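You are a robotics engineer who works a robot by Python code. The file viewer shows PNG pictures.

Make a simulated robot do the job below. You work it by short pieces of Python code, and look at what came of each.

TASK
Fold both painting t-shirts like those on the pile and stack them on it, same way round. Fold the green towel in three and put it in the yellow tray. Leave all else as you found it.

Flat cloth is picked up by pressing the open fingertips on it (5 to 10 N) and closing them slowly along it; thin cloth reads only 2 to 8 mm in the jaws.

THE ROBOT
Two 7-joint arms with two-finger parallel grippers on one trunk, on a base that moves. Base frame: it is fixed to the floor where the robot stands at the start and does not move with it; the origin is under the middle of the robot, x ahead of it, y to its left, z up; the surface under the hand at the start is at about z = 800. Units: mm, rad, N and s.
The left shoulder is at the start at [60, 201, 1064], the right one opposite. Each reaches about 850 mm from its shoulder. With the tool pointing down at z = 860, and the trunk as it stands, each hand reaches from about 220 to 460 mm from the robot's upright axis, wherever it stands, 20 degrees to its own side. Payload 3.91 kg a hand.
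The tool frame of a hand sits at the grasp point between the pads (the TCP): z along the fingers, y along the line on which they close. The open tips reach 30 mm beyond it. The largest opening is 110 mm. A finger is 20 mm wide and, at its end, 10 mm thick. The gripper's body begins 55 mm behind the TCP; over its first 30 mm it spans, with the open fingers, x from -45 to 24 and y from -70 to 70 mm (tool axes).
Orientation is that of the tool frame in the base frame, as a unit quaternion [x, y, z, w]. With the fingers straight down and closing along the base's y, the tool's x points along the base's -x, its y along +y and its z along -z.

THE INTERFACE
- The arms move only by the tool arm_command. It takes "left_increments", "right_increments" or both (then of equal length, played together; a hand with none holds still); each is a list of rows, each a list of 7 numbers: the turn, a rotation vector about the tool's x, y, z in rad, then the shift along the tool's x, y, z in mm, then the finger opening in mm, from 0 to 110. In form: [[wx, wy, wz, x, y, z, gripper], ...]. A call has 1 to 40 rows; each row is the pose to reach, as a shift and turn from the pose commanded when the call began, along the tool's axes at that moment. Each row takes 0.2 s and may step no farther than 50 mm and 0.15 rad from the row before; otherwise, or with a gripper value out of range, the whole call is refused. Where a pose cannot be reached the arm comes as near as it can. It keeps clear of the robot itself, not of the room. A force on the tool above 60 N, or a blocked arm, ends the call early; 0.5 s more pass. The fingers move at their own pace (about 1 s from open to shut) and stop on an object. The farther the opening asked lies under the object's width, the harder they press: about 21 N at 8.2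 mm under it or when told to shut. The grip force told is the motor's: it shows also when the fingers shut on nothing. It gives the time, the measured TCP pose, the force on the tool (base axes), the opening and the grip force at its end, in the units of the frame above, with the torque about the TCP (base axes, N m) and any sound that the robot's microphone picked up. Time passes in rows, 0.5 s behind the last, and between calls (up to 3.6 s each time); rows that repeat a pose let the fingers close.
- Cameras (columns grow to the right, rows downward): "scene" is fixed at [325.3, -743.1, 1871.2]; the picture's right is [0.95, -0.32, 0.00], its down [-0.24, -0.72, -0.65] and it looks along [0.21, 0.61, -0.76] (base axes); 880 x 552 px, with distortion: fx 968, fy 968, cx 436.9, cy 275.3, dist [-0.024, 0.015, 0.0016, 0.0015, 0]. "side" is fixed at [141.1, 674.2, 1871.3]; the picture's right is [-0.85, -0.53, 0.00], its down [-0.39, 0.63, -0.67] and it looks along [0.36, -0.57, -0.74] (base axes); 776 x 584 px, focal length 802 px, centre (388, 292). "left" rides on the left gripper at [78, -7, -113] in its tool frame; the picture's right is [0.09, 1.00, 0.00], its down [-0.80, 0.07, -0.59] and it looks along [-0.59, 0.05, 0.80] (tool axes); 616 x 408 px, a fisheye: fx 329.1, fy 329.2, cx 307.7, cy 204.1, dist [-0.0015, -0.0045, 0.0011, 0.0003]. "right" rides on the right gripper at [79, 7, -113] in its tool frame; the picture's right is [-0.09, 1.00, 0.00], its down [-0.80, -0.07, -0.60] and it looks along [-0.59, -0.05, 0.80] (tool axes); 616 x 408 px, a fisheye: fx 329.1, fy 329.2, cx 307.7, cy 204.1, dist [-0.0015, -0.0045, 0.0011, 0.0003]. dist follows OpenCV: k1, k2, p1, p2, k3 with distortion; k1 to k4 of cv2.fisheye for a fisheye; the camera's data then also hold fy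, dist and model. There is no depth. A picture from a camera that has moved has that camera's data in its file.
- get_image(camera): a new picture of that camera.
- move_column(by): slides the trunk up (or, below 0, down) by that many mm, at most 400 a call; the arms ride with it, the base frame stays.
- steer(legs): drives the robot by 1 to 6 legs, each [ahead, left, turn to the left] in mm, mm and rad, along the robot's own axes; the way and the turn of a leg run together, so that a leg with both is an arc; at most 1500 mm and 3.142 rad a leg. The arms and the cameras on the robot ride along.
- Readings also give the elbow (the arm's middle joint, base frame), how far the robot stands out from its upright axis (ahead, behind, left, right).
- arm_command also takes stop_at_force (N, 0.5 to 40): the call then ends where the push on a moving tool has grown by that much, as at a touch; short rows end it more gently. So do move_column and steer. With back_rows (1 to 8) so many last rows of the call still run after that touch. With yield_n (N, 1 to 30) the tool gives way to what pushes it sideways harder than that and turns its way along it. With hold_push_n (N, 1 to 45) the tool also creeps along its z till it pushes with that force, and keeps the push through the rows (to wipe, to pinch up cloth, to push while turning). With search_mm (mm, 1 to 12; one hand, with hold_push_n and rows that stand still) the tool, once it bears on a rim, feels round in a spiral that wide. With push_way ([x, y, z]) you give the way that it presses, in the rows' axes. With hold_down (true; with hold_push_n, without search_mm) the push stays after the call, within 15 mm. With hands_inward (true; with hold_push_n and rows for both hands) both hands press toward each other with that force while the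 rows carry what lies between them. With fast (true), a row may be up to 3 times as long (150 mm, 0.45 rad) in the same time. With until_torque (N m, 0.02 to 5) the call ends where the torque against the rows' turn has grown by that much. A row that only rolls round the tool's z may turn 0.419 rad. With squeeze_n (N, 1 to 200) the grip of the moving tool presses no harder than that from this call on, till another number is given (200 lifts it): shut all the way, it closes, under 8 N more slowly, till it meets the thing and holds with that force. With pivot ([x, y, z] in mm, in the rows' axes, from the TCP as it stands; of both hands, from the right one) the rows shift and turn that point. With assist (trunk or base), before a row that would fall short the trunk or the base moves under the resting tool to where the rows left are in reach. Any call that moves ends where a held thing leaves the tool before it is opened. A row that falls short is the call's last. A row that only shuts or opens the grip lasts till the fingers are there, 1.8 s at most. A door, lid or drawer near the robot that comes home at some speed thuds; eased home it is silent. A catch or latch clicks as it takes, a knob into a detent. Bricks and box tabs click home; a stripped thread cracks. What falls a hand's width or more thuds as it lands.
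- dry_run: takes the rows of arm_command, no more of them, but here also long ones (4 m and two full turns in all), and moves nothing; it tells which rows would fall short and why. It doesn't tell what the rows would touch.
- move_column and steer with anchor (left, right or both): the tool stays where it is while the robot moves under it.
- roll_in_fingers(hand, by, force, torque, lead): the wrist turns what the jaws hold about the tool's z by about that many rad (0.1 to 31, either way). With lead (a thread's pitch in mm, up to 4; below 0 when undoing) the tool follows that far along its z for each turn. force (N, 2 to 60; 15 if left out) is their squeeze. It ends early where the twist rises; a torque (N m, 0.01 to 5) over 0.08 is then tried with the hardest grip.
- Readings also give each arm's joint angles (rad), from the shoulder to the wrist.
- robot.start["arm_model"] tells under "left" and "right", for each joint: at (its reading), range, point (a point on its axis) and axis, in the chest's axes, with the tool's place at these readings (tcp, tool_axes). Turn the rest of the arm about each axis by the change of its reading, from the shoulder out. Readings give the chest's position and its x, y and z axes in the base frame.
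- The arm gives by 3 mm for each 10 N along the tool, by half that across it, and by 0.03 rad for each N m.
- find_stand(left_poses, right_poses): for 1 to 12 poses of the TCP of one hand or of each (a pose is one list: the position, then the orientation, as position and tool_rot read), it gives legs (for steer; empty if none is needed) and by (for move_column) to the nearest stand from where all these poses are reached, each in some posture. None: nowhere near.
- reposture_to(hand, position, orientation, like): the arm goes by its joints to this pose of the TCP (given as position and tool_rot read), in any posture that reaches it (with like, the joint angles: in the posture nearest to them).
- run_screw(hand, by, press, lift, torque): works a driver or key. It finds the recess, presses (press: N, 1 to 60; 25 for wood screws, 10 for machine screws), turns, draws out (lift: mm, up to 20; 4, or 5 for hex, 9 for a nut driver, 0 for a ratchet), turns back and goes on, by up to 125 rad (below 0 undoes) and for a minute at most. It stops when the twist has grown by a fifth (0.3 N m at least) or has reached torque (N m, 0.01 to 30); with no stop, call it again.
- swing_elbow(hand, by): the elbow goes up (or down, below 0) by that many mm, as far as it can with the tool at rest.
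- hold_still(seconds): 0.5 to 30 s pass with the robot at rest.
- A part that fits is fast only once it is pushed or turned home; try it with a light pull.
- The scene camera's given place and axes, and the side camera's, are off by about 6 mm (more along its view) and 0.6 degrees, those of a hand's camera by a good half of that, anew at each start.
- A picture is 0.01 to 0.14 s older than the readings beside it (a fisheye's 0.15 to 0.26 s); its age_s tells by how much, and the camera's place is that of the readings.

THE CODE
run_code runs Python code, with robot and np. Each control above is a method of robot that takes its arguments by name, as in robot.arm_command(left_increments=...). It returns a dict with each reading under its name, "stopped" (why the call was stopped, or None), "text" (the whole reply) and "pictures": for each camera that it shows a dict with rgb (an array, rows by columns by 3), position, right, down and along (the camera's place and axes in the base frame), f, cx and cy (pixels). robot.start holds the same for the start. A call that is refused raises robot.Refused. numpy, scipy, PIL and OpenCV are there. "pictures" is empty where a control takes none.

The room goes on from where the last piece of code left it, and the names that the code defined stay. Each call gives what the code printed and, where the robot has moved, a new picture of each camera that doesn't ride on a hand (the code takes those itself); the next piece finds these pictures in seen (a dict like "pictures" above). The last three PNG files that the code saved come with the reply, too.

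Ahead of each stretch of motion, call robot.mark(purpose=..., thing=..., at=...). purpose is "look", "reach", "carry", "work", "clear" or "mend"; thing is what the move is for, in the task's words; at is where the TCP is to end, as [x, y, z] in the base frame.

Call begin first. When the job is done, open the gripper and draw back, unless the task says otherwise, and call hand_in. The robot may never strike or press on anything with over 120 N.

Request:
begin()

```text
The code runs in /workdir/runs/start0.
t: 0.0
left_position: [439.8, 71.2, 1056.7]
left_tool_rot: [0.0, 1.0, 0.0, -0.001]
left_contact_force: [0.0, 0.0, 0.0]
left_moment: [0.0, 0.0, 0.0]
left_width: 110.0
left_gripper_force: 0.1
left_joint angles: [-0.517, 0.475, -0.07, 1.63, -0.302, 1.211, 0.585]
left_elbow: [194.0, 233.0, 1372.0]
right_position: [386.0, -222.5, 1006.0]
right_tool_rot: [0.001, 1.0, 0.0, -0.002]
right_contact_force: [0.0, 0.0, 0.0]
right_moment: [0.0, 0.0, 0.0]
right_width: 110.0
right_gripper_force: 0.2
right_joint angles: [-0.106, 0.22, -0.012, 1.981, -0.41, 1.016, 0.33]
right_elbow: [134.0, -307.0, 1376.0]
trunk travel left (down, up): [-508.0, 82.0]
robot x, y, heading: [-0.4, 3.8, -0.002]
stands out: [490.0, 290.0, 300.0, 370.0]
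chest position: [1.7, -0.4, 1063.7]
chest axes: [[1.0, 0.0, -0.0016], [0.0, 1.0, 0.0004], [0.0016, -0.0004, 1.0]]
at 0 s; pictures: scene, side
```

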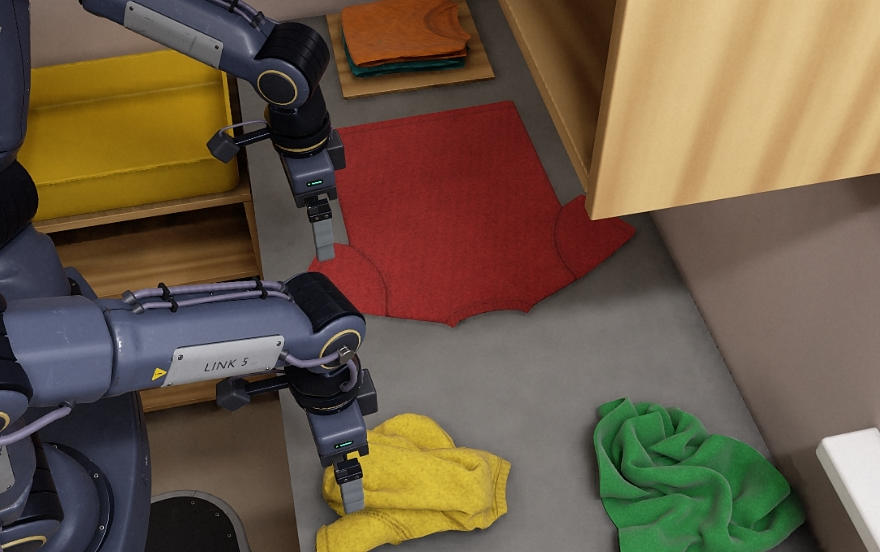

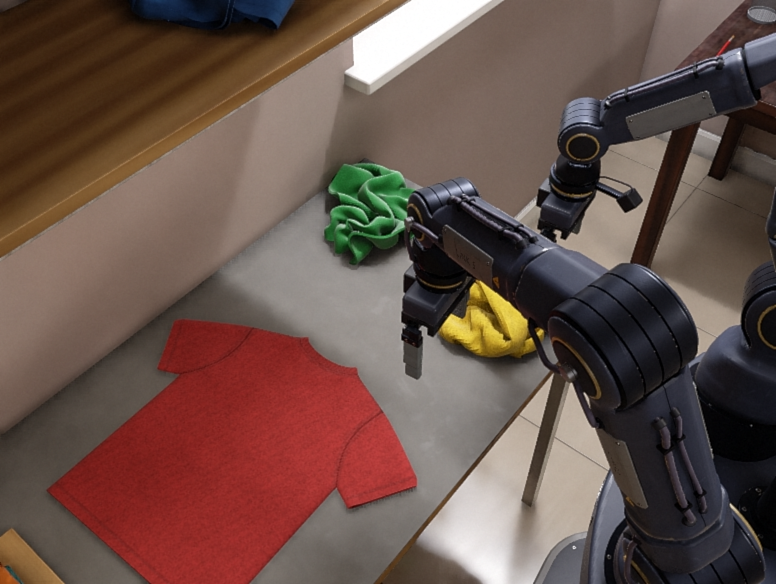

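```python
import numpy as np, cv2
from PIL import Image
print(robot.start.keys())
print({k:(v if k!='rgb' else v.shape) for k,v in robot.start['pictures']['scene'].items()})
print(robot.start['arm_model'])
L=robot.get_image(camera='left'); R=robot.get_image(camera='right')
print(L.keys()); print(L['text'])
def save(p,name,crop=None,s=1):
    im=p['rgb'] if isinstance(p,dict) else p
    if crop: im=im[crop[1]:crop[3],crop[0]:crop[2]]
    if s!=1: im=cv2.resize(im,None,fx=s,fy=s,interpolation=cv2.INTER_CUBIC)
    Image.fromarray(im).save(name)
save(L['pictures']['left'],'l.png',s=2); save(R['pictures']['right'],'r.png',s=2)
save(robot.start['pictures']['scene'],'pile.png',(310,0,520,120),5)
```

```text
dict_keys(['stopped', 'text', 't', 'left_position', 'left_tool_rot', 'left_contact_force', 'left_moment', 'left_width', 'left_gripper_force', 'left_joint angles', 'left_elbow', 'right_position', 'right_tool_rot', 'right_contact_force', 'right_moment', 'right_width', 'right_gripper_force', 'right_joint angles', 'right_elbow', 'trunk travel left (down, up)', 'robot x, y, heading', 'stands out', 'chest position', 'chest axes', 'pictures', 'arm_model'])
{'position': array([ 325.3, -743.1, 1871.2]), 'right': array([ 0.9473, -0.3205,  0.    ]), 'down': array([-0.2449, -0.7237, -0.6452]), 'along': array([ 0.2068,  0.6112, -0.764 ]), 'f': 968.0, 'cx': 436.9, 'cy': 275.3, 'fy': 968.0, 'dist': array([-0.024 ,  0.015 ,  0.0016,  0.0015,  0.    ]), 'model': 'radial', 'age_s': 0.113, 'rgb': (552, 880, 3)}
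{'left': {'at': [-0.51732, 0.47543, -0.06999, 1.62926, -0.30159, 1.21091, 0.58416], 'range': [[-2.25147, 2.25147], [-1.46608, 2.05949], [-2.56563, 2.56563], [0.03491, 2.6529], [-2.86234, 2.86234], [-2.00713, 2.00713], [-3.00197, 3.00197]], 'point': [[58.5, 146.6, -150.9], [58.3, 201.8, 0.2], [98.5, 211.2, 92.9], [192.2, 233.1, 309.0], [270.3, 181.6, 274.0], [436.0, 72.1, 199.6], [436.2, 72.1, 129.6]], 'axis': [[-0.0015, 0.3433, 0.9393], [0.495, 0.8164, -0.2975], [-0.3963, -0.0926, -0.9134], [0.4397, 0.8542, -0.2774], [-0.7814, 0.5161, 0.3507], [0.5514, 0.8343, 0.0008], [-0.0018, 0.0003, 1.0]], 'slides': [False, False, False, False, False, False, False], 'tcp': [436.4, 72.0, -5.4], 'tool_axes': [[-1.0, -0.0002, -0.0018], [-0.0002, 1.0, -0.0002], [0.0018, -0.0003, -1.0]]}, 'right': {'at': [-0.10716, 0.22061, -0.01204, 1.98008, -0.41068, 1.01631, 0.32917], 'range': [[-2.25147, 2.25147], [-1.46608, 2.05949], [-2.56563, 2.56563], [0.03491, 2.6529], [-2.86234, 2.86234], [-2.00713, 2.00713], [-3.00197, 3.00197]], 'point': [[58.5, -145.9, -150.8], [58.3, -201.0, 0.4], [80.2, -232.7, 94.2], [131.3, -306.5, 313.1], [211.7, -279.3, 260.5], [382.6, -221.5, 148.9], [382.6, -221.6, 78.9]], 'axis': [[0.0015, 0.3425, -0.9395], [-0.1076, 0.9341, 0.3404], [0.2161, -0.3122, 0.9251], [-0.0958, 0.9361, 0.3383], [0.8054, 0.2727, -0.5263], [-0.3214, 0.9469, -0.0013], [0.0006, -0.0011, -1.0]], 'slides': [False, False, False, False, False, False, False], 'tcp': [382.7, -221.7, -56.1], 'tool_axes': [[-1.0, 0.002, -0.0006], [0.002, 1.0, -0.0011], [0.0006, -0.0011, -1.0]]}}
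dict_keys(['stopped', 'text', 'taken', 'pictures'])
taken
at 0 s; pictures: l.png, r.png, pile.png
```

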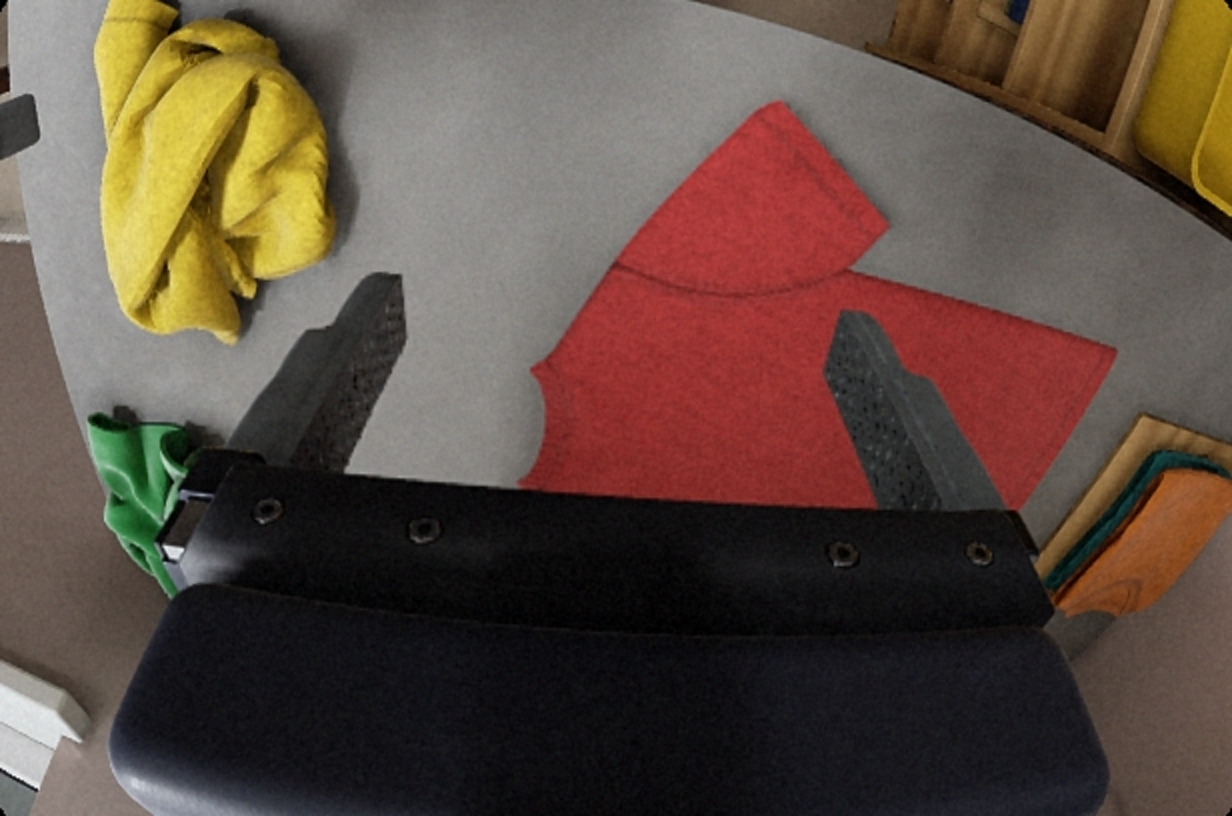

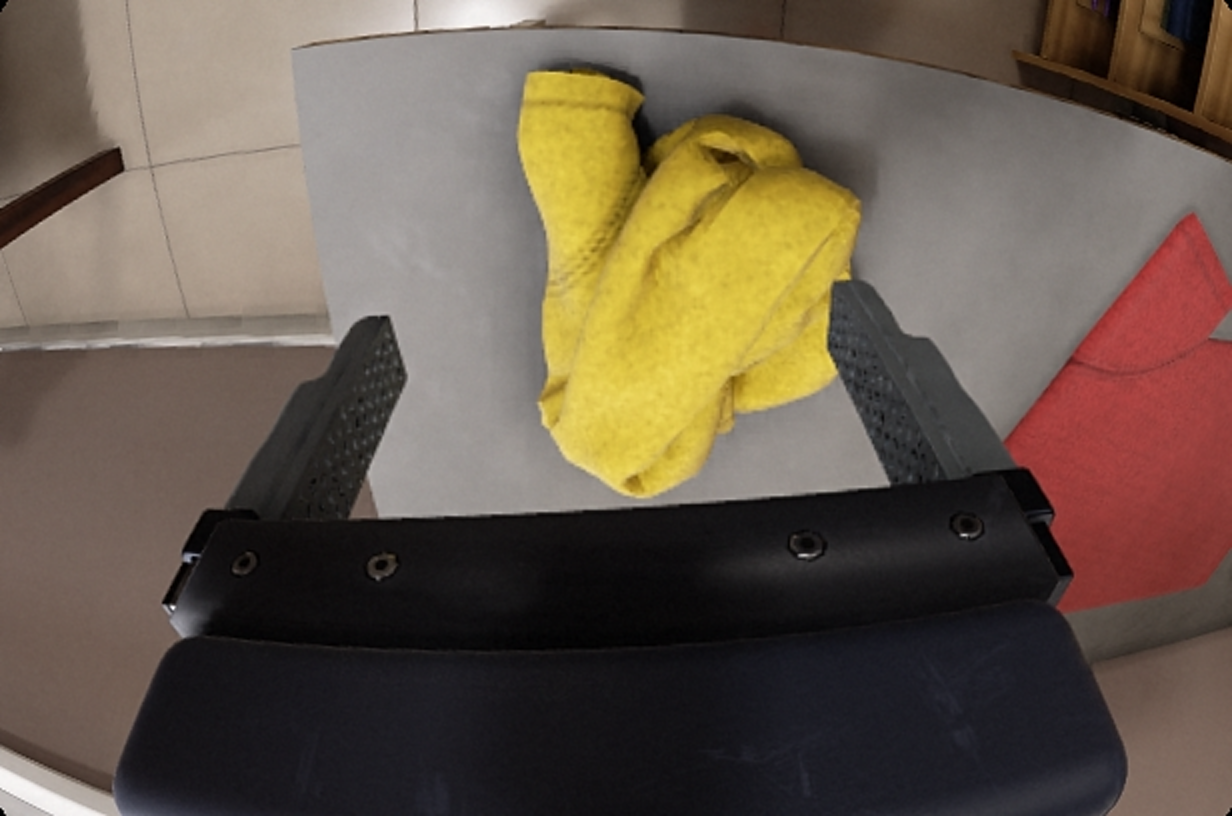

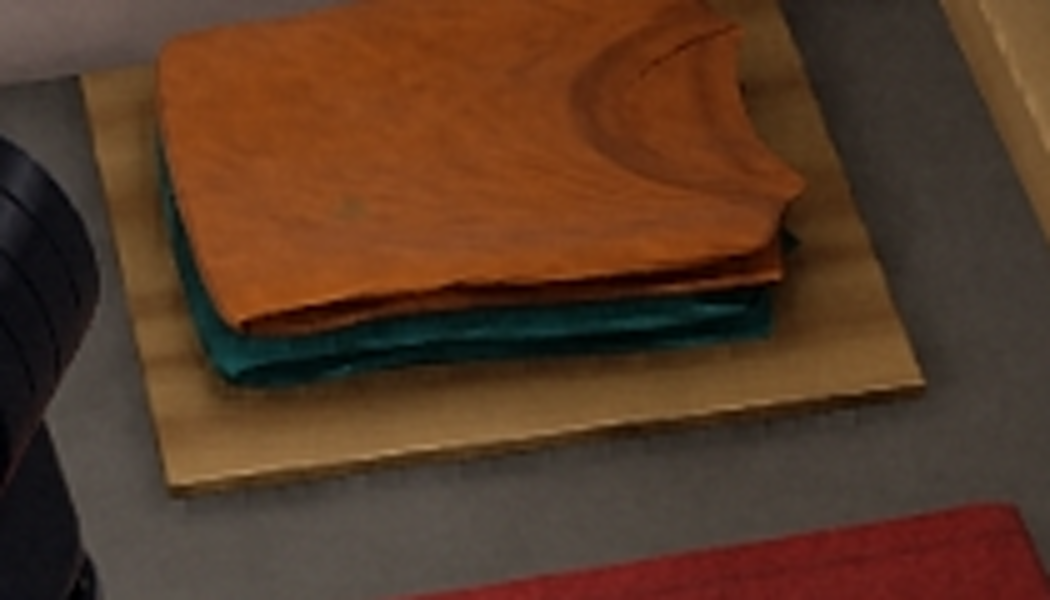

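```python
def proj(p,P):
    P=np.asarray(P,float); sh=P.shape[:-1]; P=P.reshape(-1,3)
    d=P-np.array(p['position'])
    x=d@np.array(p['right']); y=d@np.array(p['down']); z=d@np.array(p['along'])
    f=p['f']; fy=p.get('fy',f); dist=p.get('dist',None); model=p.get('model',None)
    if model is not None and 'fish' in model:
        r=np.hypot(x,y); th=np.arctan2(r,z); k=dist
        thd=th*(1+k[0]*th**2+k[1]*th**4+k[2]*th**6+k[3]*th**8)
        u=f*thd*x/np.maximum(r,1e-9)+p['cx']; v=fy*thd*y/np.maximum(r,1e-9)+p['cy']
    else:
        zz=np.maximum(z,1e-6); a=x/zz;b=y/zz
        if dist is not None:
            k1,k2,p1,p2,k3=dist; r2=a*a+b*b; rad=1+k1*r2+k2*r2**2+k3*r2**3
            a,b=a*rad+2*p1*a*b+p2*(r2+2*a*a), b*rad+p1*(r2+2*b*b)+2*p2*a*b
        u=f*a+p['cx']; v=fy*b+p['cy']
    return np.stack([u,v],-1).reshape(sh+(2,))
def ray(p,u,v):
    f=p['f']; fy=p.get('fy',f); dist=p.get('dist',None); model=p.get('model',None)
    K=np.array([[f,0,p['cx']],[0,fy,p['cy']],[0,0,1.]])
    if model is not None and 'fish' in model:
        a=(u-p['cx'])/f;b=(v-p['cy'])/fy; thd=np.hypot(a,b); th=thd;k=dist
        for _ in range(20): th=thd/(1+k[0]*th**2+k[1]*th**4+k[2]*th**6+k[3]*th**8)
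        s=np.sin(th)/max(thd,1e-9); d=np.array([a*s,b*s,np.cos(th)])
    else:
        q=cv2.undistortPoints(np.array([[[u,v]]],float),K,np.array(dist) if dist is not None else None)[0,0]; d=np.array([q[0],q[1],1])
    w=d[0]*np.array(p['right'])+d[1]*np.array(p['down'])+d[2]*np.array(p['along'])
    return w/np.linalg.norm(w)
def onz(p,u,v,z=800):
    w=ray(p,u,v); o=np.array(p['position']); return o+w*(z-o[2])/w[2]
def tri(*obs):
    A=np.zeros((3,3));b=np.zeros(3)
    for p,u,v in obs:
        w=ray(p,u,v);M=np.eye(3)-np.outer(w,w);A+=M;b+=M@np.array(p['position'])
    X=np.linalg.solve(A,b)
    return X,[np.round(proj(p,X)-[u,v],1) for p,u,v in obs]
def top(p,name=None,xr=(200,1100),yr=(-600,900),z=800,s=1.0,grid=100):
    # picture: up = +x, left = +y
    xs=np.arange(xr[1],xr[0],-1/s); ys=np.arange(yr[1],yr[0],-1/s)
    X,Y=np.meshgrid(xs,ys,indexing='ij')
    uv=proj(p,np.stack([X,Y,np.full_like(X,z)],-1)).astype(np.float32)
    im=cv2.remap(p['rgb'],uv[...,0],uv[...,1],cv2.INTER_CUBIC)
    if grid:
        ov=im.copy()
        for x in range(int(np.ceil(xr[0]/grid))*grid,int(xr[1])+1,grid):
            r=int(round((xr[1]-x)*s)); cv2.line(ov,(0,r),(im.shape[1],r),(255,255,255),1)
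        for y in range(int(np.ceil(yr[0]/grid))*grid,int(yr[1])+1,grid):
            c=int(round((yr[1]-y)*s)); cv2.line(ov,(c,0),(c,im.shape[0]),(255,255,255),1)
        im=cv2.addWeighted(im,0.75,ov,0.25,0)
        for x in range(int(np.ceil(xr[0]/grid))*grid,int(xr[1])+1,grid):
            r=int(round((xr[1]-x)*s)); cv2.putText(im,str(x),(2,r-2),0,0.45,(0,255,255),1)
        for y in range(int(np.ceil(yr[0]/grid))*grid,int(yr[1])+1,grid):
            c=int(round((yr[1]-y)*s)); cv2.putText(im,str(y),(c+2,12),0,0.45,(0,255,255),1)
    if name: Image.fromarray(im).save(name)
    return im
S0=robot.start['pictures']; L0=L['pictures']['left']; R0=R['pictures']['right']
print({k:(v if k!='rgb' else v.shape) for k,v in L0.items()})
print({k:(v if k!='rgb' else v.shape) for k,v in S0['side'].items()})
top(S0['scene'],'t1.png',xr=(0,1100));top(S0['side'],'t2.png',xr=(0,1100));top(L0,'t3.png',xr=(0,1100))
```

```text
{'position': array([ 361.1,   64.9, 1168.4]), 'right': array([-0.0879,  0.9961,  0.0016]), 'down': array([0.8012, 0.0698, 0.5945]), 'along': array([ 0.592 ,  0.0536, -0.8042]), 'f': 329.1, 'cx': 307.7, 'cy': 204.1, 'fy': 329.2, 'dist': array([-0.0015, -0.0045,  0.0011,  0.0003]), 'model': 'fisheye', 'age_s': 0.226, 'rgb': (408, 616, 3)}
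{'position': array([ 141.1,  674.2, 1871.3]), 'right': array([-0.8459, -0.5333,  0.    ]), 'down': array([-0.3943,  0.6255, -0.6732]), 'along': array([ 0.359 , -0.5695, -0.7395]), 'f': 802.3, 'cx': 388.0, 'cy': 292.0, 'age_s': 0.091, 'rgb': (584, 776, 3)}
at 0 s; pictures: t1.png, t2.png, t3.png
```

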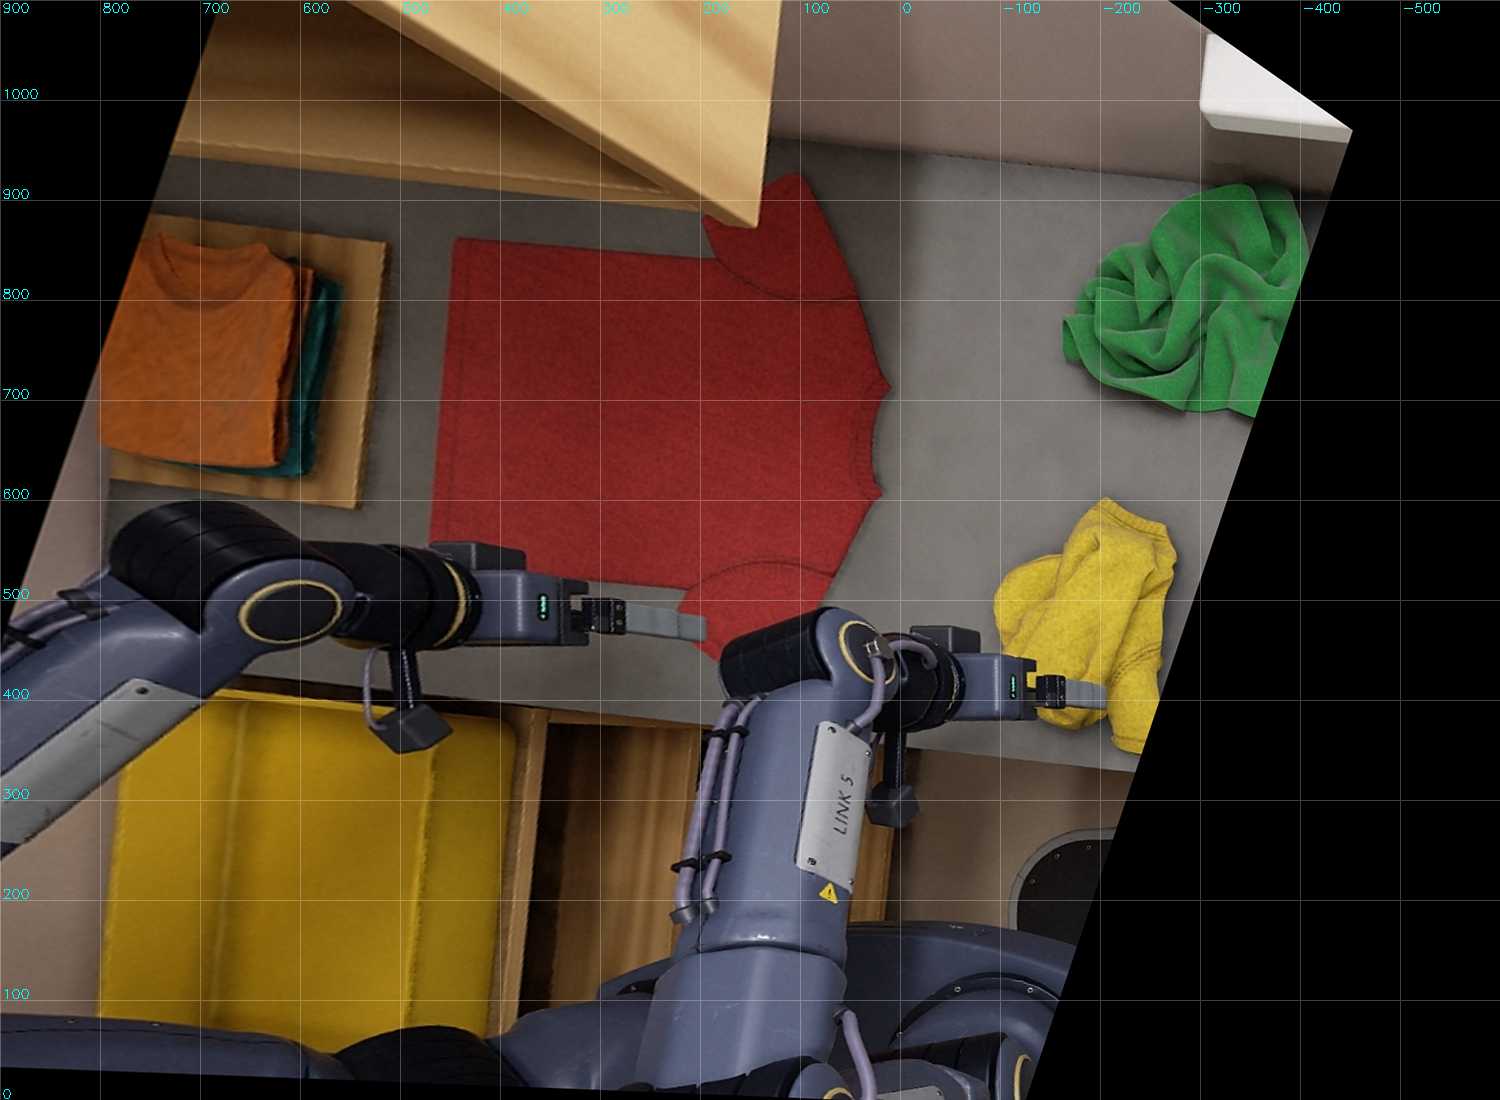

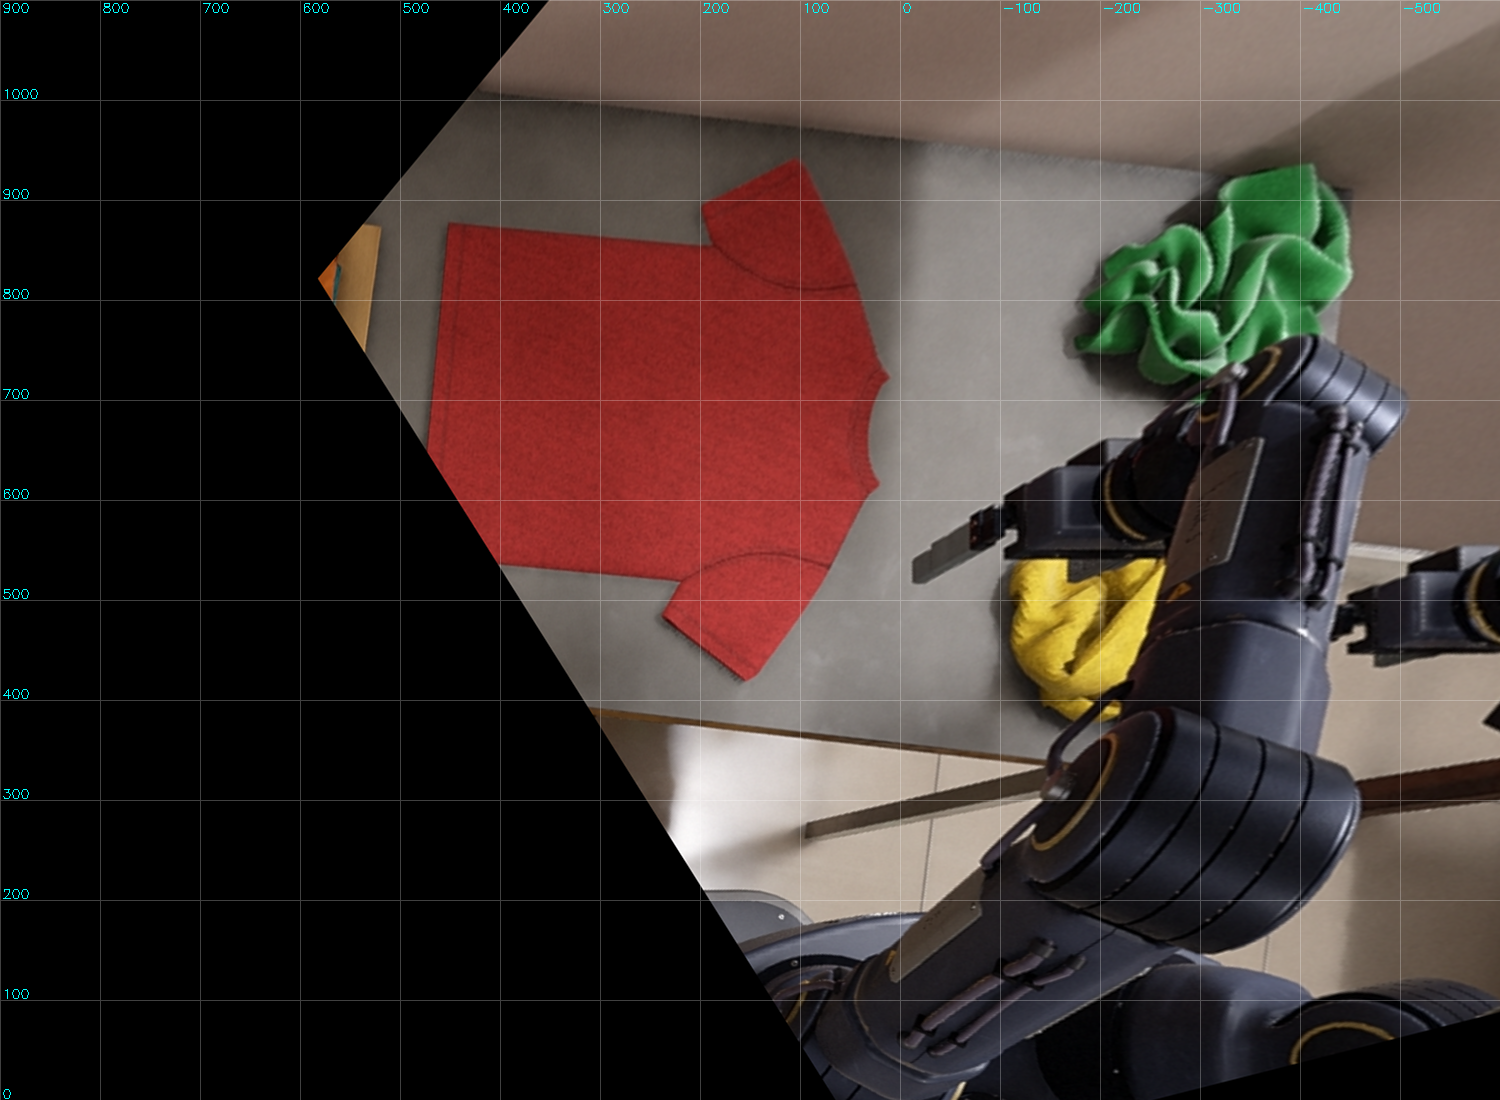

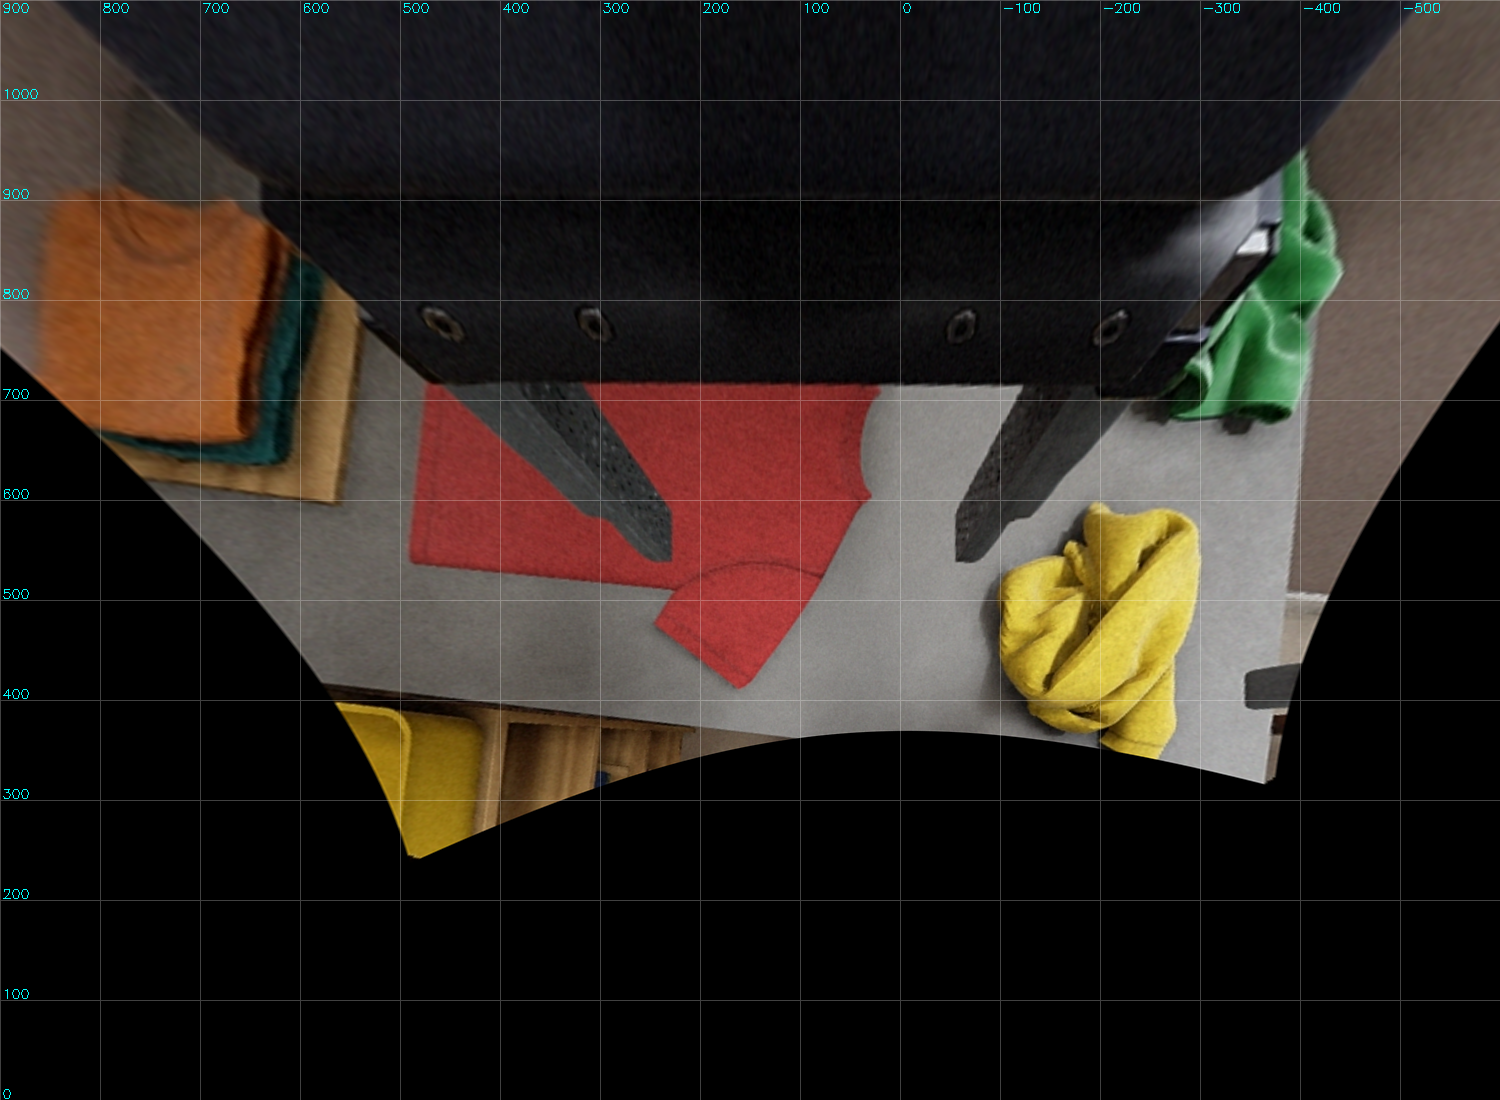

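```python
def gam(im,g=0.6): return (255*(im/255.)**g).astype(np.uint8)
save(gam(S0['scene']['rgb']),'a.png',(0,0,440,552),2.5)
save(gam(S0['scene']['rgb']),'b.png',(440,0,880,552),2.5)
save(gam(S0['side']['rgb'],0.7),'c.png',None,2)
```

```text
at 0 s; pictures: a.png, b.png, c.png
```

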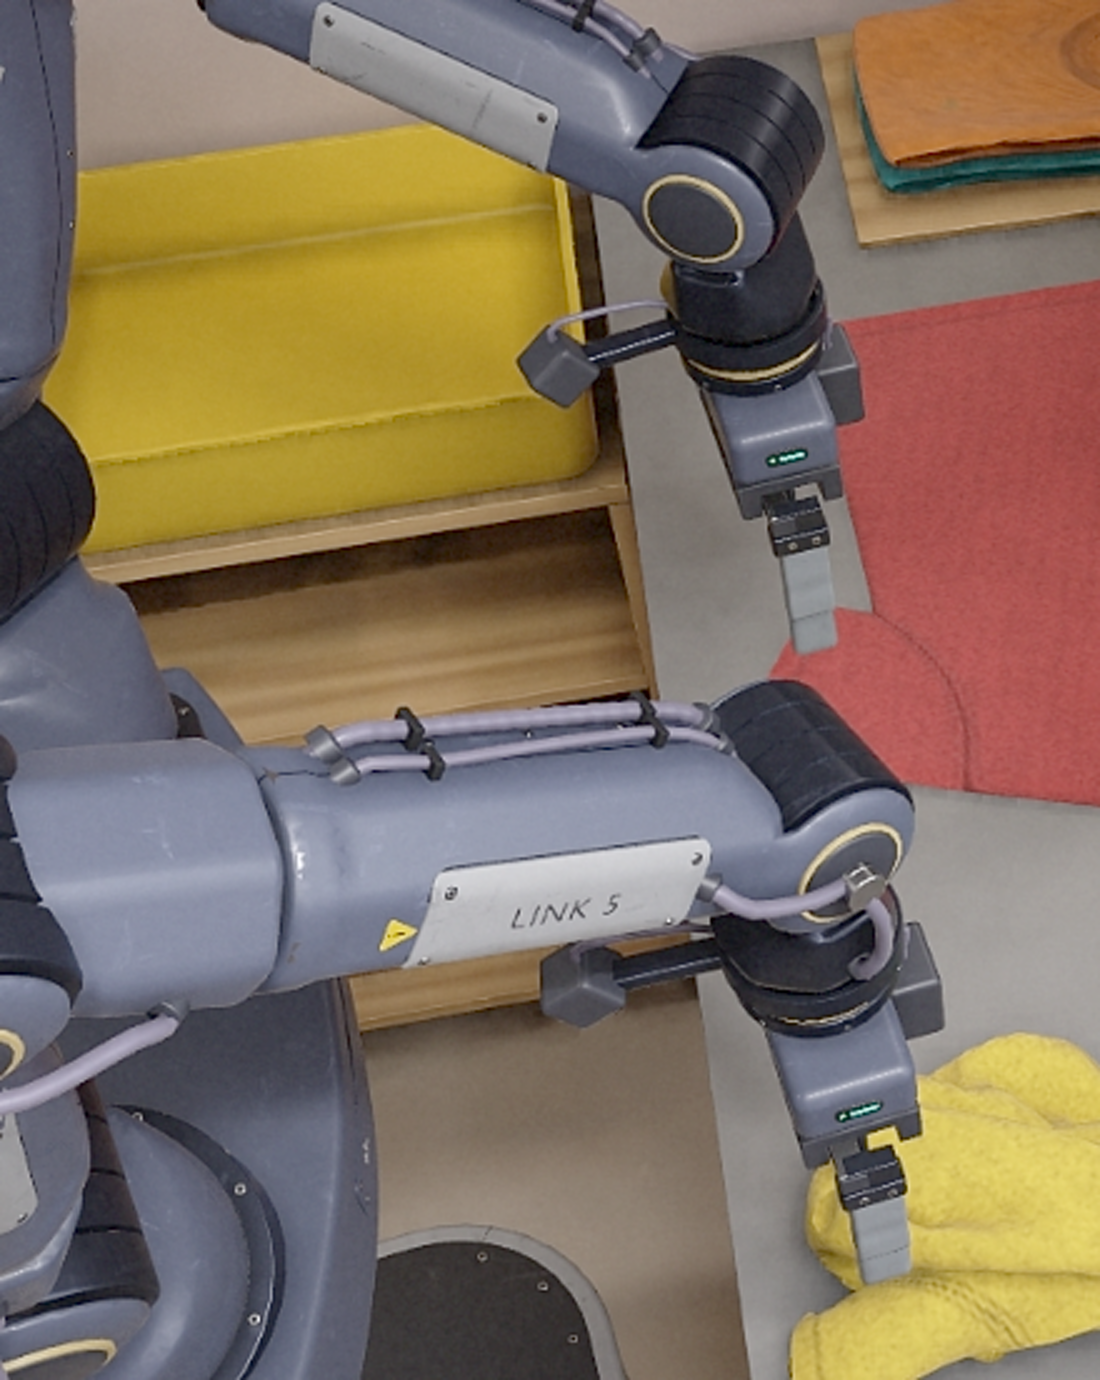

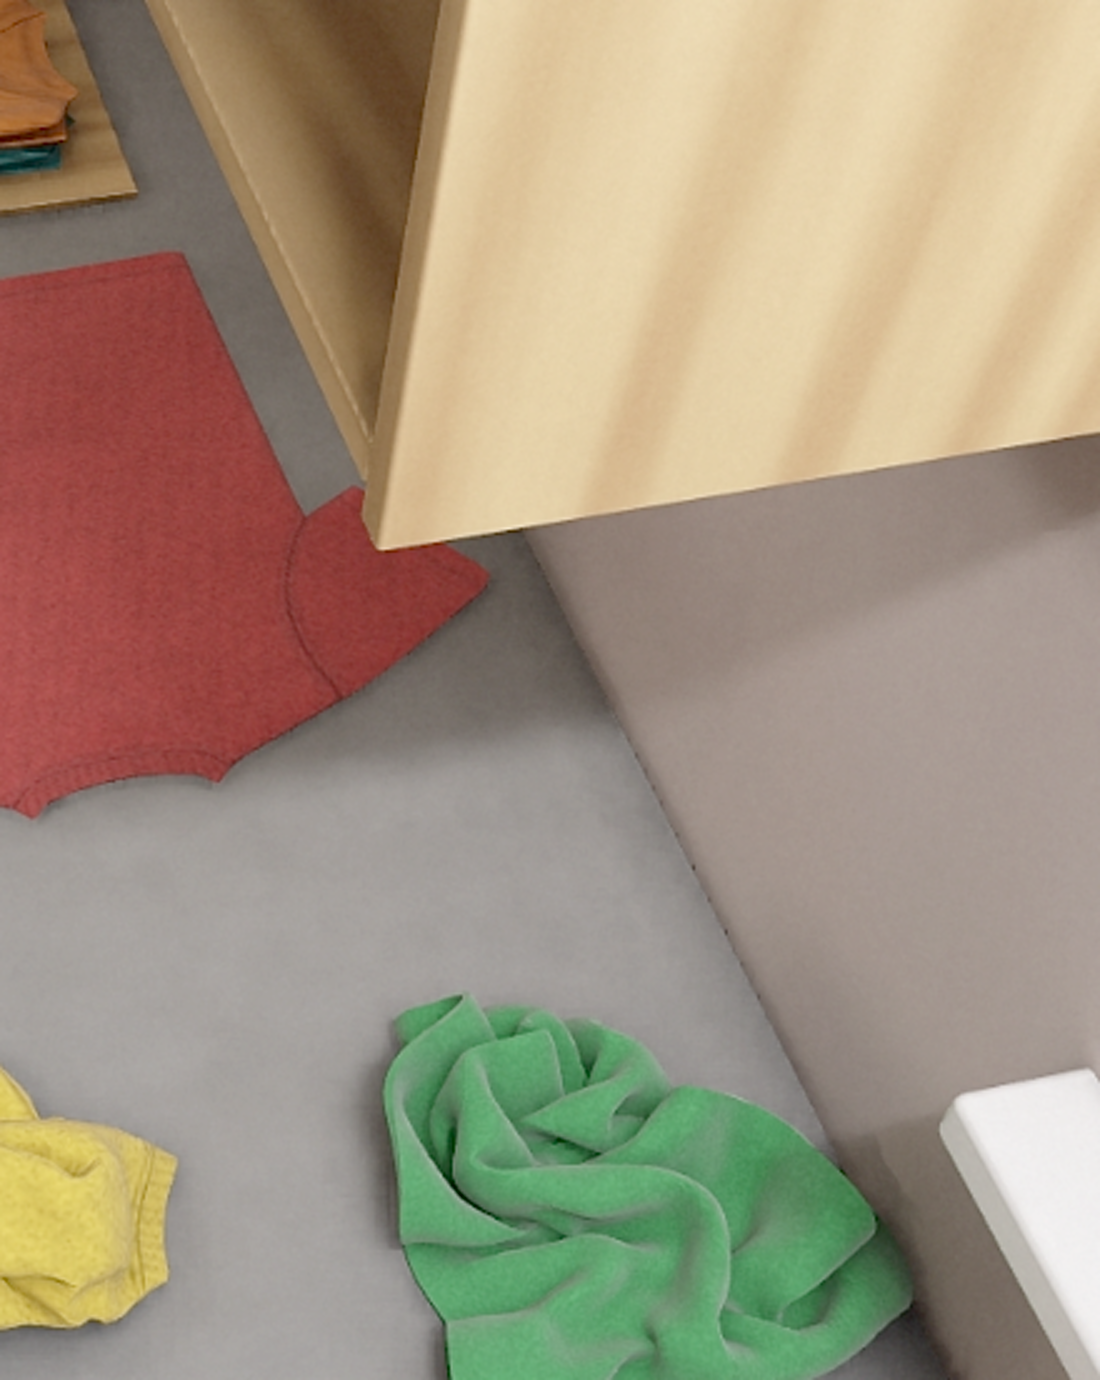

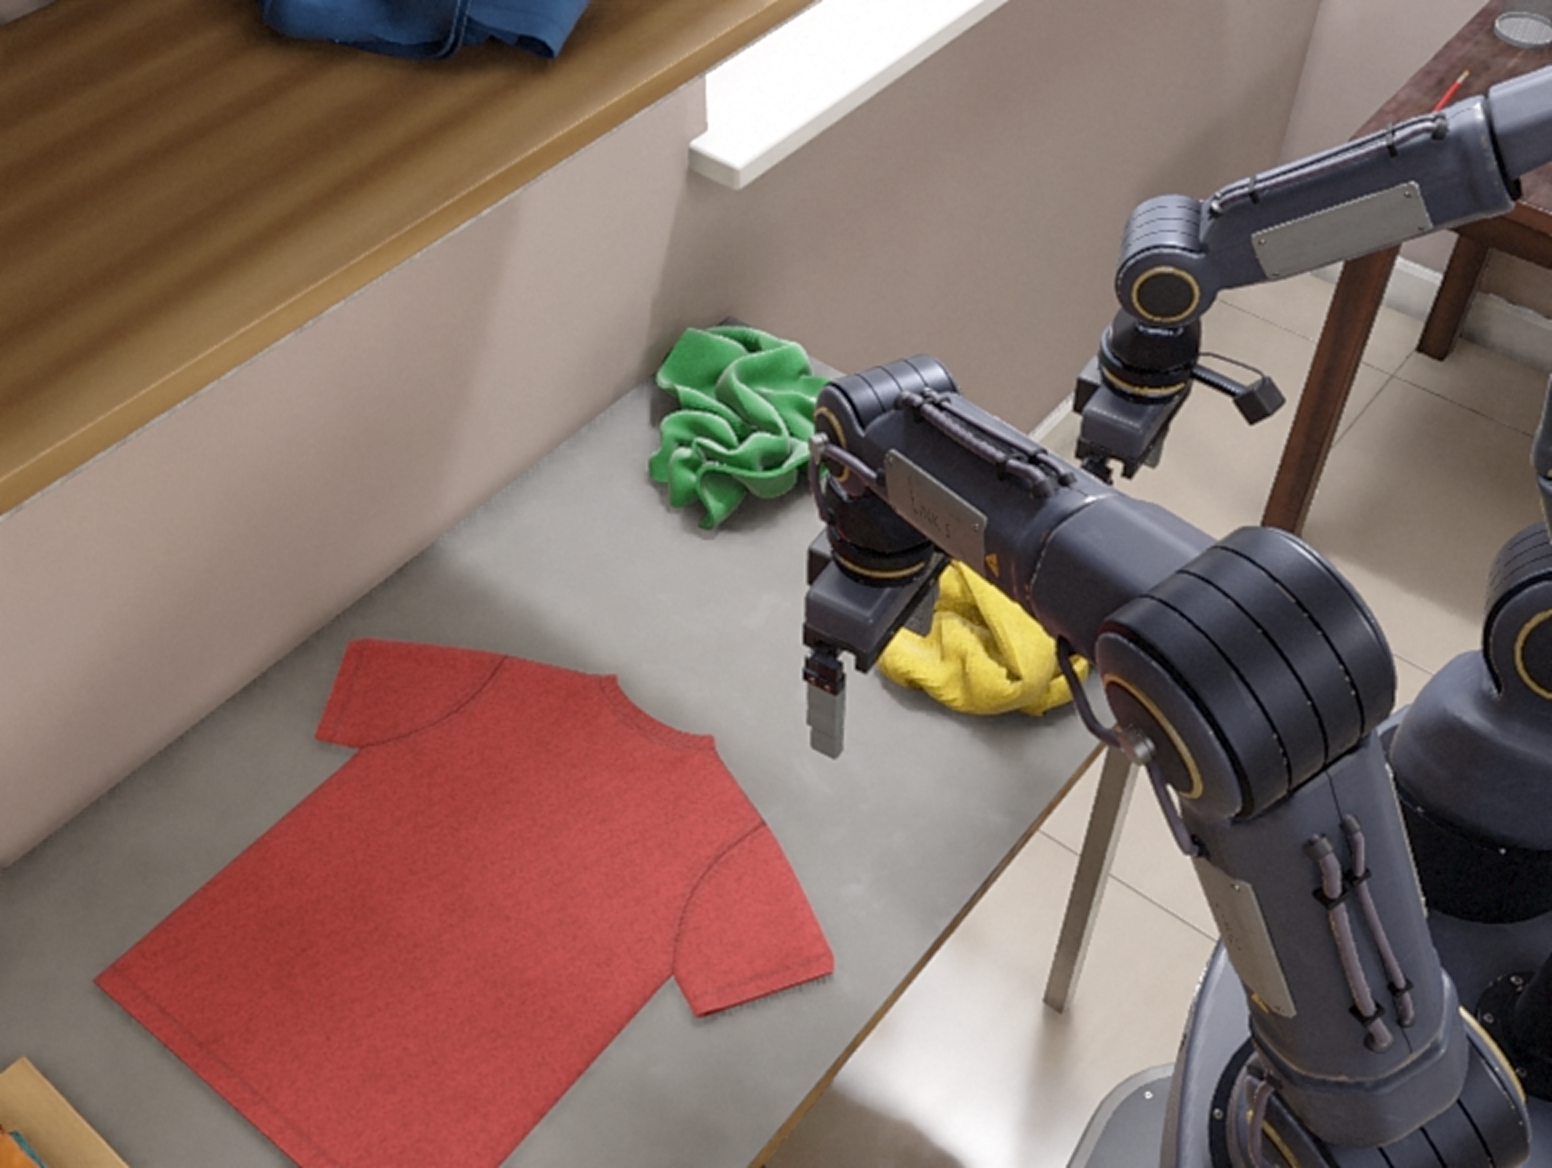

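```python
sc,sd=S0['scene'],S0['side']
def plane(p,a,b):
    n=np.cross(ray(p,*a),ray(p,*b)); n/=np.linalg.norm(n); return n,n@np.array(p['position'])
def hit(p,uv,pl):
    w=ray(p,*uv);o=np.array(p['position']); return o+w*(pl[1]-pl[0]@o)/(pl[0]@w)
pl=plane(sd,(0,516/2),(820/2,0))
print('cupboard bottom front edge',[np.round(hit(sc,uv,pl)) for uv in [(440+146/2.5,0),(440+362/2.5,490/2.5),(440+381/2.5,549/2.5)]])
# shirt points
pts={'collar_far':((440+221/2.5,781/2.5),(615/2,675/2)),'collar_near':((440+34/2.5,819/2.5),(713/2,737/2)),'hem_far':((440+184/2.5,253/2.5),(95/2,981/2)),'pit_far':((440+304/2.5,517/2.5),(358/2,750/2)),'tip_far':((440+489/2.5,577/2.5),(352/2,641/2)),'board':((440+136/2.5,192/2.5),(23/2,1057/2))}
for k,(a,b) in pts.items():
    X,e=tri((sc,*a),(sd,*b)); print(k,np.round(X),e)
print('near collar left',np.round(onz(L0,531/2,369/2)),'tip',np.round(onz(L0,780/2,101/2)),np.round(onz(R0,1194/2,213/2)),np.round(onz(sd,833/2,972/2)))
print(tri((L0,780/2,101/2),(R0,1194/2,213/2)),tri((L0,780/2,101/2),(sd,833/2,972/2)))
print('table corner',np.round(onz(R0,293/2,48/2)))
# shelf: bottom front edge on floor
print('shelf floor',np.round(onz(sc,360/2.5,1030/2.5,0)),np.round(onz(sc,695/2.5,997/2.5,0)))
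for z in (600,650,700,750,800): print(z,np.round(onz(sc,100/2.5,568/2.5,z)),np.round(onz(sc,628/2.5,484/2.5,z)))
print('leg foot',np.round(onz(sd,1055/2,1008/2,0)))
for z in (100,200,300): print('base',z,np.round(onz(sc,480/2.5,1226/2.5,z)),np.round(onz(sc,622/2.5,1375/2.5,z)),np.round(onz(sd,1170/2,1065/2,z)),np.round(onz(sd,1058/2,1165/2,z)))
for z in (600,700,800,900): print('torso',z,np.round(onz(sc,378/2.5,1200/2.5,z)),np.round(onz(sc,350/2.5,1000/2.5,z)))
```

```text
cupboard bottom front edge [array([ 600.,  -94., 1399.]), array([ 572., -331., 1399.]), array([ 566., -355., 1402.])]
collar_far [719.  11. 798.] [array([ 1.9, -1.4]), array([1.6, 1.1])]
collar_near [611.  21. 796.] [array([ 2.2, -1.4]), array([1.9, 1.2])]
hem_far [872. 450. 795.] [array([ 2.2, -1.9]), array([2.8, 1.9])]
pit_far [849. 189. 797.] [array([ 2.9, -2.4]), array([2.9, 2.1])]
tip_far [933. 104. 799.] [array([ 2.6, -2.2]), array([2.4, 1.8])]
board [865. 520. 799.] [array([ 2.8, -2.5]), array([3.9, 2.6])]
near collar left [605.  30. 800.] tip [412. 162. 800.] [416. 161. 800.] [418. 155. 800.]
(array([414.55425136, 161.94510034, 799.07184514]), [array([-0.7,  1.8]), array([ 0.4, -1.5])]) (array([413.27553826, 159.9213245 , 810.29487353]), [array([0.1, 2.2]), array([1.6, 0.7])])
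table corner [ 306. -376.  800.]
shelf floor [ 73. 583.   0.] [369. 520.   0.]
600 [ 27. 612. 600.] [407. 572. 600.]
650 [ 39. 558. 650.] [403. 521. 650.]
700 [ 51. 505. 700.] [400. 469. 700.]
750 [ 62. 452. 750.] [397. 417. 750.]
800 [ 74. 399. 800.] [394. 365. 800.]
leg foot [ 361. -339.    0.]
base 100 [153. 294. 100.] [237. 132. 100.] [ 203. -291.  100.] [ 263. -113.  100.]
base 200 [163. 235. 200.] [242.  82. 200.] [ 200. -237.  200.] [256. -68. 200.]
base 300 [173. 177. 300.] [247.  33. 300.] [ 196. -182.  300.] [249. -24. 300.]
torso 600 [148.  37. 600.] [151. 182. 600.]
torso 700 [162. -24. 700.] [164. 109. 700.]
torso 800 [176. -86. 800.] [178.  36. 800.]
torso 900 [ 190. -147.  900.] [192. -36. 900.]
at 0 s; pictures: none, as the robot has not moved
```

```python
from scipy.spatial.transform import Rotation as Rot, Slerp
from scipy.optimize import least_squares
AM=robot.start['arm_model']
def fk(hand,q):
    m=AM[hand]; Rm=np.eye(3); t=np.zeros(3); pts=[]; axs=[]
    for i in range(7):
        a=np.array(m['axis'][i]); a/=np.linalg.norm(a); p=np.array(m['point'][i])
        pts.append(Rm@p+t); axs.append(Rm@a)
        Ri=Rot.from_rotvec(a*(q[i]-m['at'][i])).as_matrix()
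        t=t+Rm@(p-Ri@p); Rm=Rm@Ri
    return Rm@np.array(m['tcp'])+t, Rm@np.array(m['tool_axes']).T, np.array(pts), np.array(axs)
def ik(hand,p,Rm,q0=None):
    m=AM[hand]; rg=np.array(m['range']); q0=np.array(m['at']) if q0 is None else np.array(q0)
    def f(q):
        a,b,_,_=fk(hand,q); return np.r_[(a-p),200*Rot.from_matrix(b@Rm.T).as_rotvec(),0.3*(q-q0)]
    r=least_squares(f,np.clip(q0,rg[:,0]+.06,rg[:,1]-.06),bounds=(rg[:,0]+.05,rg[:,1]-.05),max_nfev=60)
    return r.x,np.linalg.norm(r.fun[:6])
RD=np.diag([-1.,1,-1])
for dz in (0,80,-80):
  for x in (400,450,500,550,600,650,700):
    q,e=ik('left',np.array([x,200,830-1064-dz]),RD); print(dz,x,np.round(q,2),round(e,1),np.round(fk('left',q)[2][3]))
print('pile')
for k,(a,b) in {'orange near-right':((310+243/5,325/5),(1166/2,472/2)),'teal nr':((310+235/5,385/5),(1150/2,452/2)),'board nr':((310+170/5,487/5),(1143/2,414/2)),'collar r':((310+803/5,185/5),(1064/2,615/2)),'collar l':((310+738/5,28/5),(1114/2,617/2))}.items():
    X,e=tri((sc,*a),(L0,*b)); print(k,np.round(X),e)
print('shelf',tri((sc,628/2.5,484/2.5),(L0,1112/2,148/2)),tri((sc,590/2.5,470/2.5),(L0,1140/2,150/2)))
```

```text
0 400 [-0.15  0.72 -0.22  2.03 -0.49  0.45  0.44] 0.0 [277. 258. 252.]
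0 450 [-0.1   0.78 -0.17  1.85 -0.45  0.56  0.37] 0.0 [295. 261. 235.]
0 500 [-0.07  0.86 -0.13  1.64 -0.41  0.68  0.31] 0.0 [314. 260. 214.]
0 550 [-0.05  0.96 -0.1   1.42 -0.38  0.8   0.26] 0.0 [334. 257. 188.]
0 600 [-0.03  1.07 -0.08  1.17 -0.35  0.93  0.2 ] 0.0 [354. 250. 156.]
0 650 [-0.01  1.21 -0.07  0.85 -0.32  1.1   0.14] 0.0 [375. 239. 113.]
0 700 [ 0.    1.47 -0.06  0.31 -0.3   1.37  0.05] 0.0 [395. 215.  33.]
80 400 [-0.13  0.97 -0.28  1.97 -0.52  0.24  0.47] 0.0 [333. 234. 194.]
80 450 [-0.06  1.   -0.2   1.79 -0.5   0.39  0.42] 0.0 [341. 248. 179.]
80 500 [-0.02  1.05 -0.14  1.59 -0.46  0.53  0.35] 0.0 [352. 254. 160.]
80 550 [ 0.01  1.13 -0.11  1.37 -0.42  0.67  0.28] 0.0 [364. 253. 136.]
80 600 [ 0.02  1.23 -0.08  1.11 -0.38  0.82  0.21] 0.0 [377. 247. 104.]
80 650 [ 0.04  1.37 -0.07  0.78 -0.34  1.    0.14] 0.0 [389. 236.  59.]
80 700 [ 0.05  1.69 -0.06  0.08 -0.3   1.36  0.02] 1.0 [393. 205. -44.]
-80 400 [-0.21  0.49 -0.19  2.02 -0.42  0.69  0.38] 0.0 [215. 273. 291.]
-80 450 [-0.17  0.59 -0.15  1.84 -0.38  0.77  0.32] 0.0 [244. 269. 275.]
-80 500 [-0.13  0.69 -0.13  1.64 -0.36  0.86  0.28] 0.0 [272. 264. 254.]
-80 550 [-0.1   0.81 -0.1   1.41 -0.34  0.96  0.23] 0.0 [301. 259. 229.]
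-80 600 [-0.08  0.93 -0.08  1.16 -0.32  1.08  0.18] 0.0 [329. 251. 197.]
-80 650 [-0.06  1.09 -0.07  0.84 -0.31  1.24  0.13] 0.0 [358. 239. 153.]
-80 700 [-0.04  1.37 -0.06  0.28 -0.29  1.51  0.04] 0.0 [389. 214.  70.]
pile
orange near-right [625. 574. 847.] [array([-2.6, -3.6]), array([-3.7, -0.6])]
teal nr [621. 569. 824.] [array([-1.6, -2.7]), array([-2.5, -0.6])]
board nr [589. 542. 811.] [array([-2. , -3.8]), array([-3.5, -1. ])]
collar r [839. 594. 838.] [array([-1. , -2.3]), array([-1.7, -0.7])]
collar l [844. 679. 847.] [array([-1.2, -2. ]), array([-1.5, -0.5])]
shelf (array([412.40224583, 717.99805563, 458.79141344]), [array([-1.5,  0.5]), array([-0.3,  1.2])]) (array([ 412.54168433, 1180.60141074,   46.13448494]), [array([ 1.7, -0.7]), array([ 0.1, -1.1])])
at 0 s; pictures: none, as the robot has not moved
```

```python
ST=dict(robot.start)
def pose(h,st=None):
    st=st or ST
    return np.array(st[h+'_position'],float), Rot.from_quat(st[h+'_tool_rot']).as_matrix()
def inc(p0,R0,p,Rm,g):
    return [float(x) for x in np.r_[Rot.from_matrix(R0.T@Rm).as_rotvec(),R0.T@(np.array(p)-p0),g]]
p0,Rr=pose('left')
for x in (500,600,650,690,750):
    r=robot.dry_run(left_increments=[inc(p0,Rr,[x,200,835],RD,50)]); print(x,r['text'])
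print(r.keys())
print(robot.find_stand(left_poses=[[840,700,900,0,1,0,0]],right_poses=[[840,600,900,0,1,0,0]]))
print(robot.find_stand(left_poses=[[860,440,830,0,1,0,0]],right_poses=[[900,130,830,0,1,0,0]]))
```

```text
500 every row is in reach
600 every row is in reach
650 every row is in reach
690 every row is in reach
750 left hand would fall short: row 1 (row 1: joint 4 at its end (1 is at the shoulder); short by 50.0 mm and 0.0 rad; no clear posture reaches the last pose from here; it does with the base 100.0 mm ahead and 0.0 to the left; it does with the tool turned by [0.0, -0.524, 0.0] rad about the base axes; with assist the robot looks for a place from which the rows are in reach)
dict_keys(['stopped', 'text', 'left hand would fall short', 'pictures'])
{'stopped': None, 'text': 'legs: None\nby: None', 'legs': None, 'by': None, 'pictures': {}}
{'stopped': None, 'text': 'legs: [[300.0, 75.0, 0.0], [0.0, 0.0, 0.262]]\nby: -200.0', 'legs': [[300.0, 75.0, 0.0], [0.0, 0.0, 0.262]], 'by': -200.0, 'pictures': {}}
at 0 s; pictures: scene, side
```

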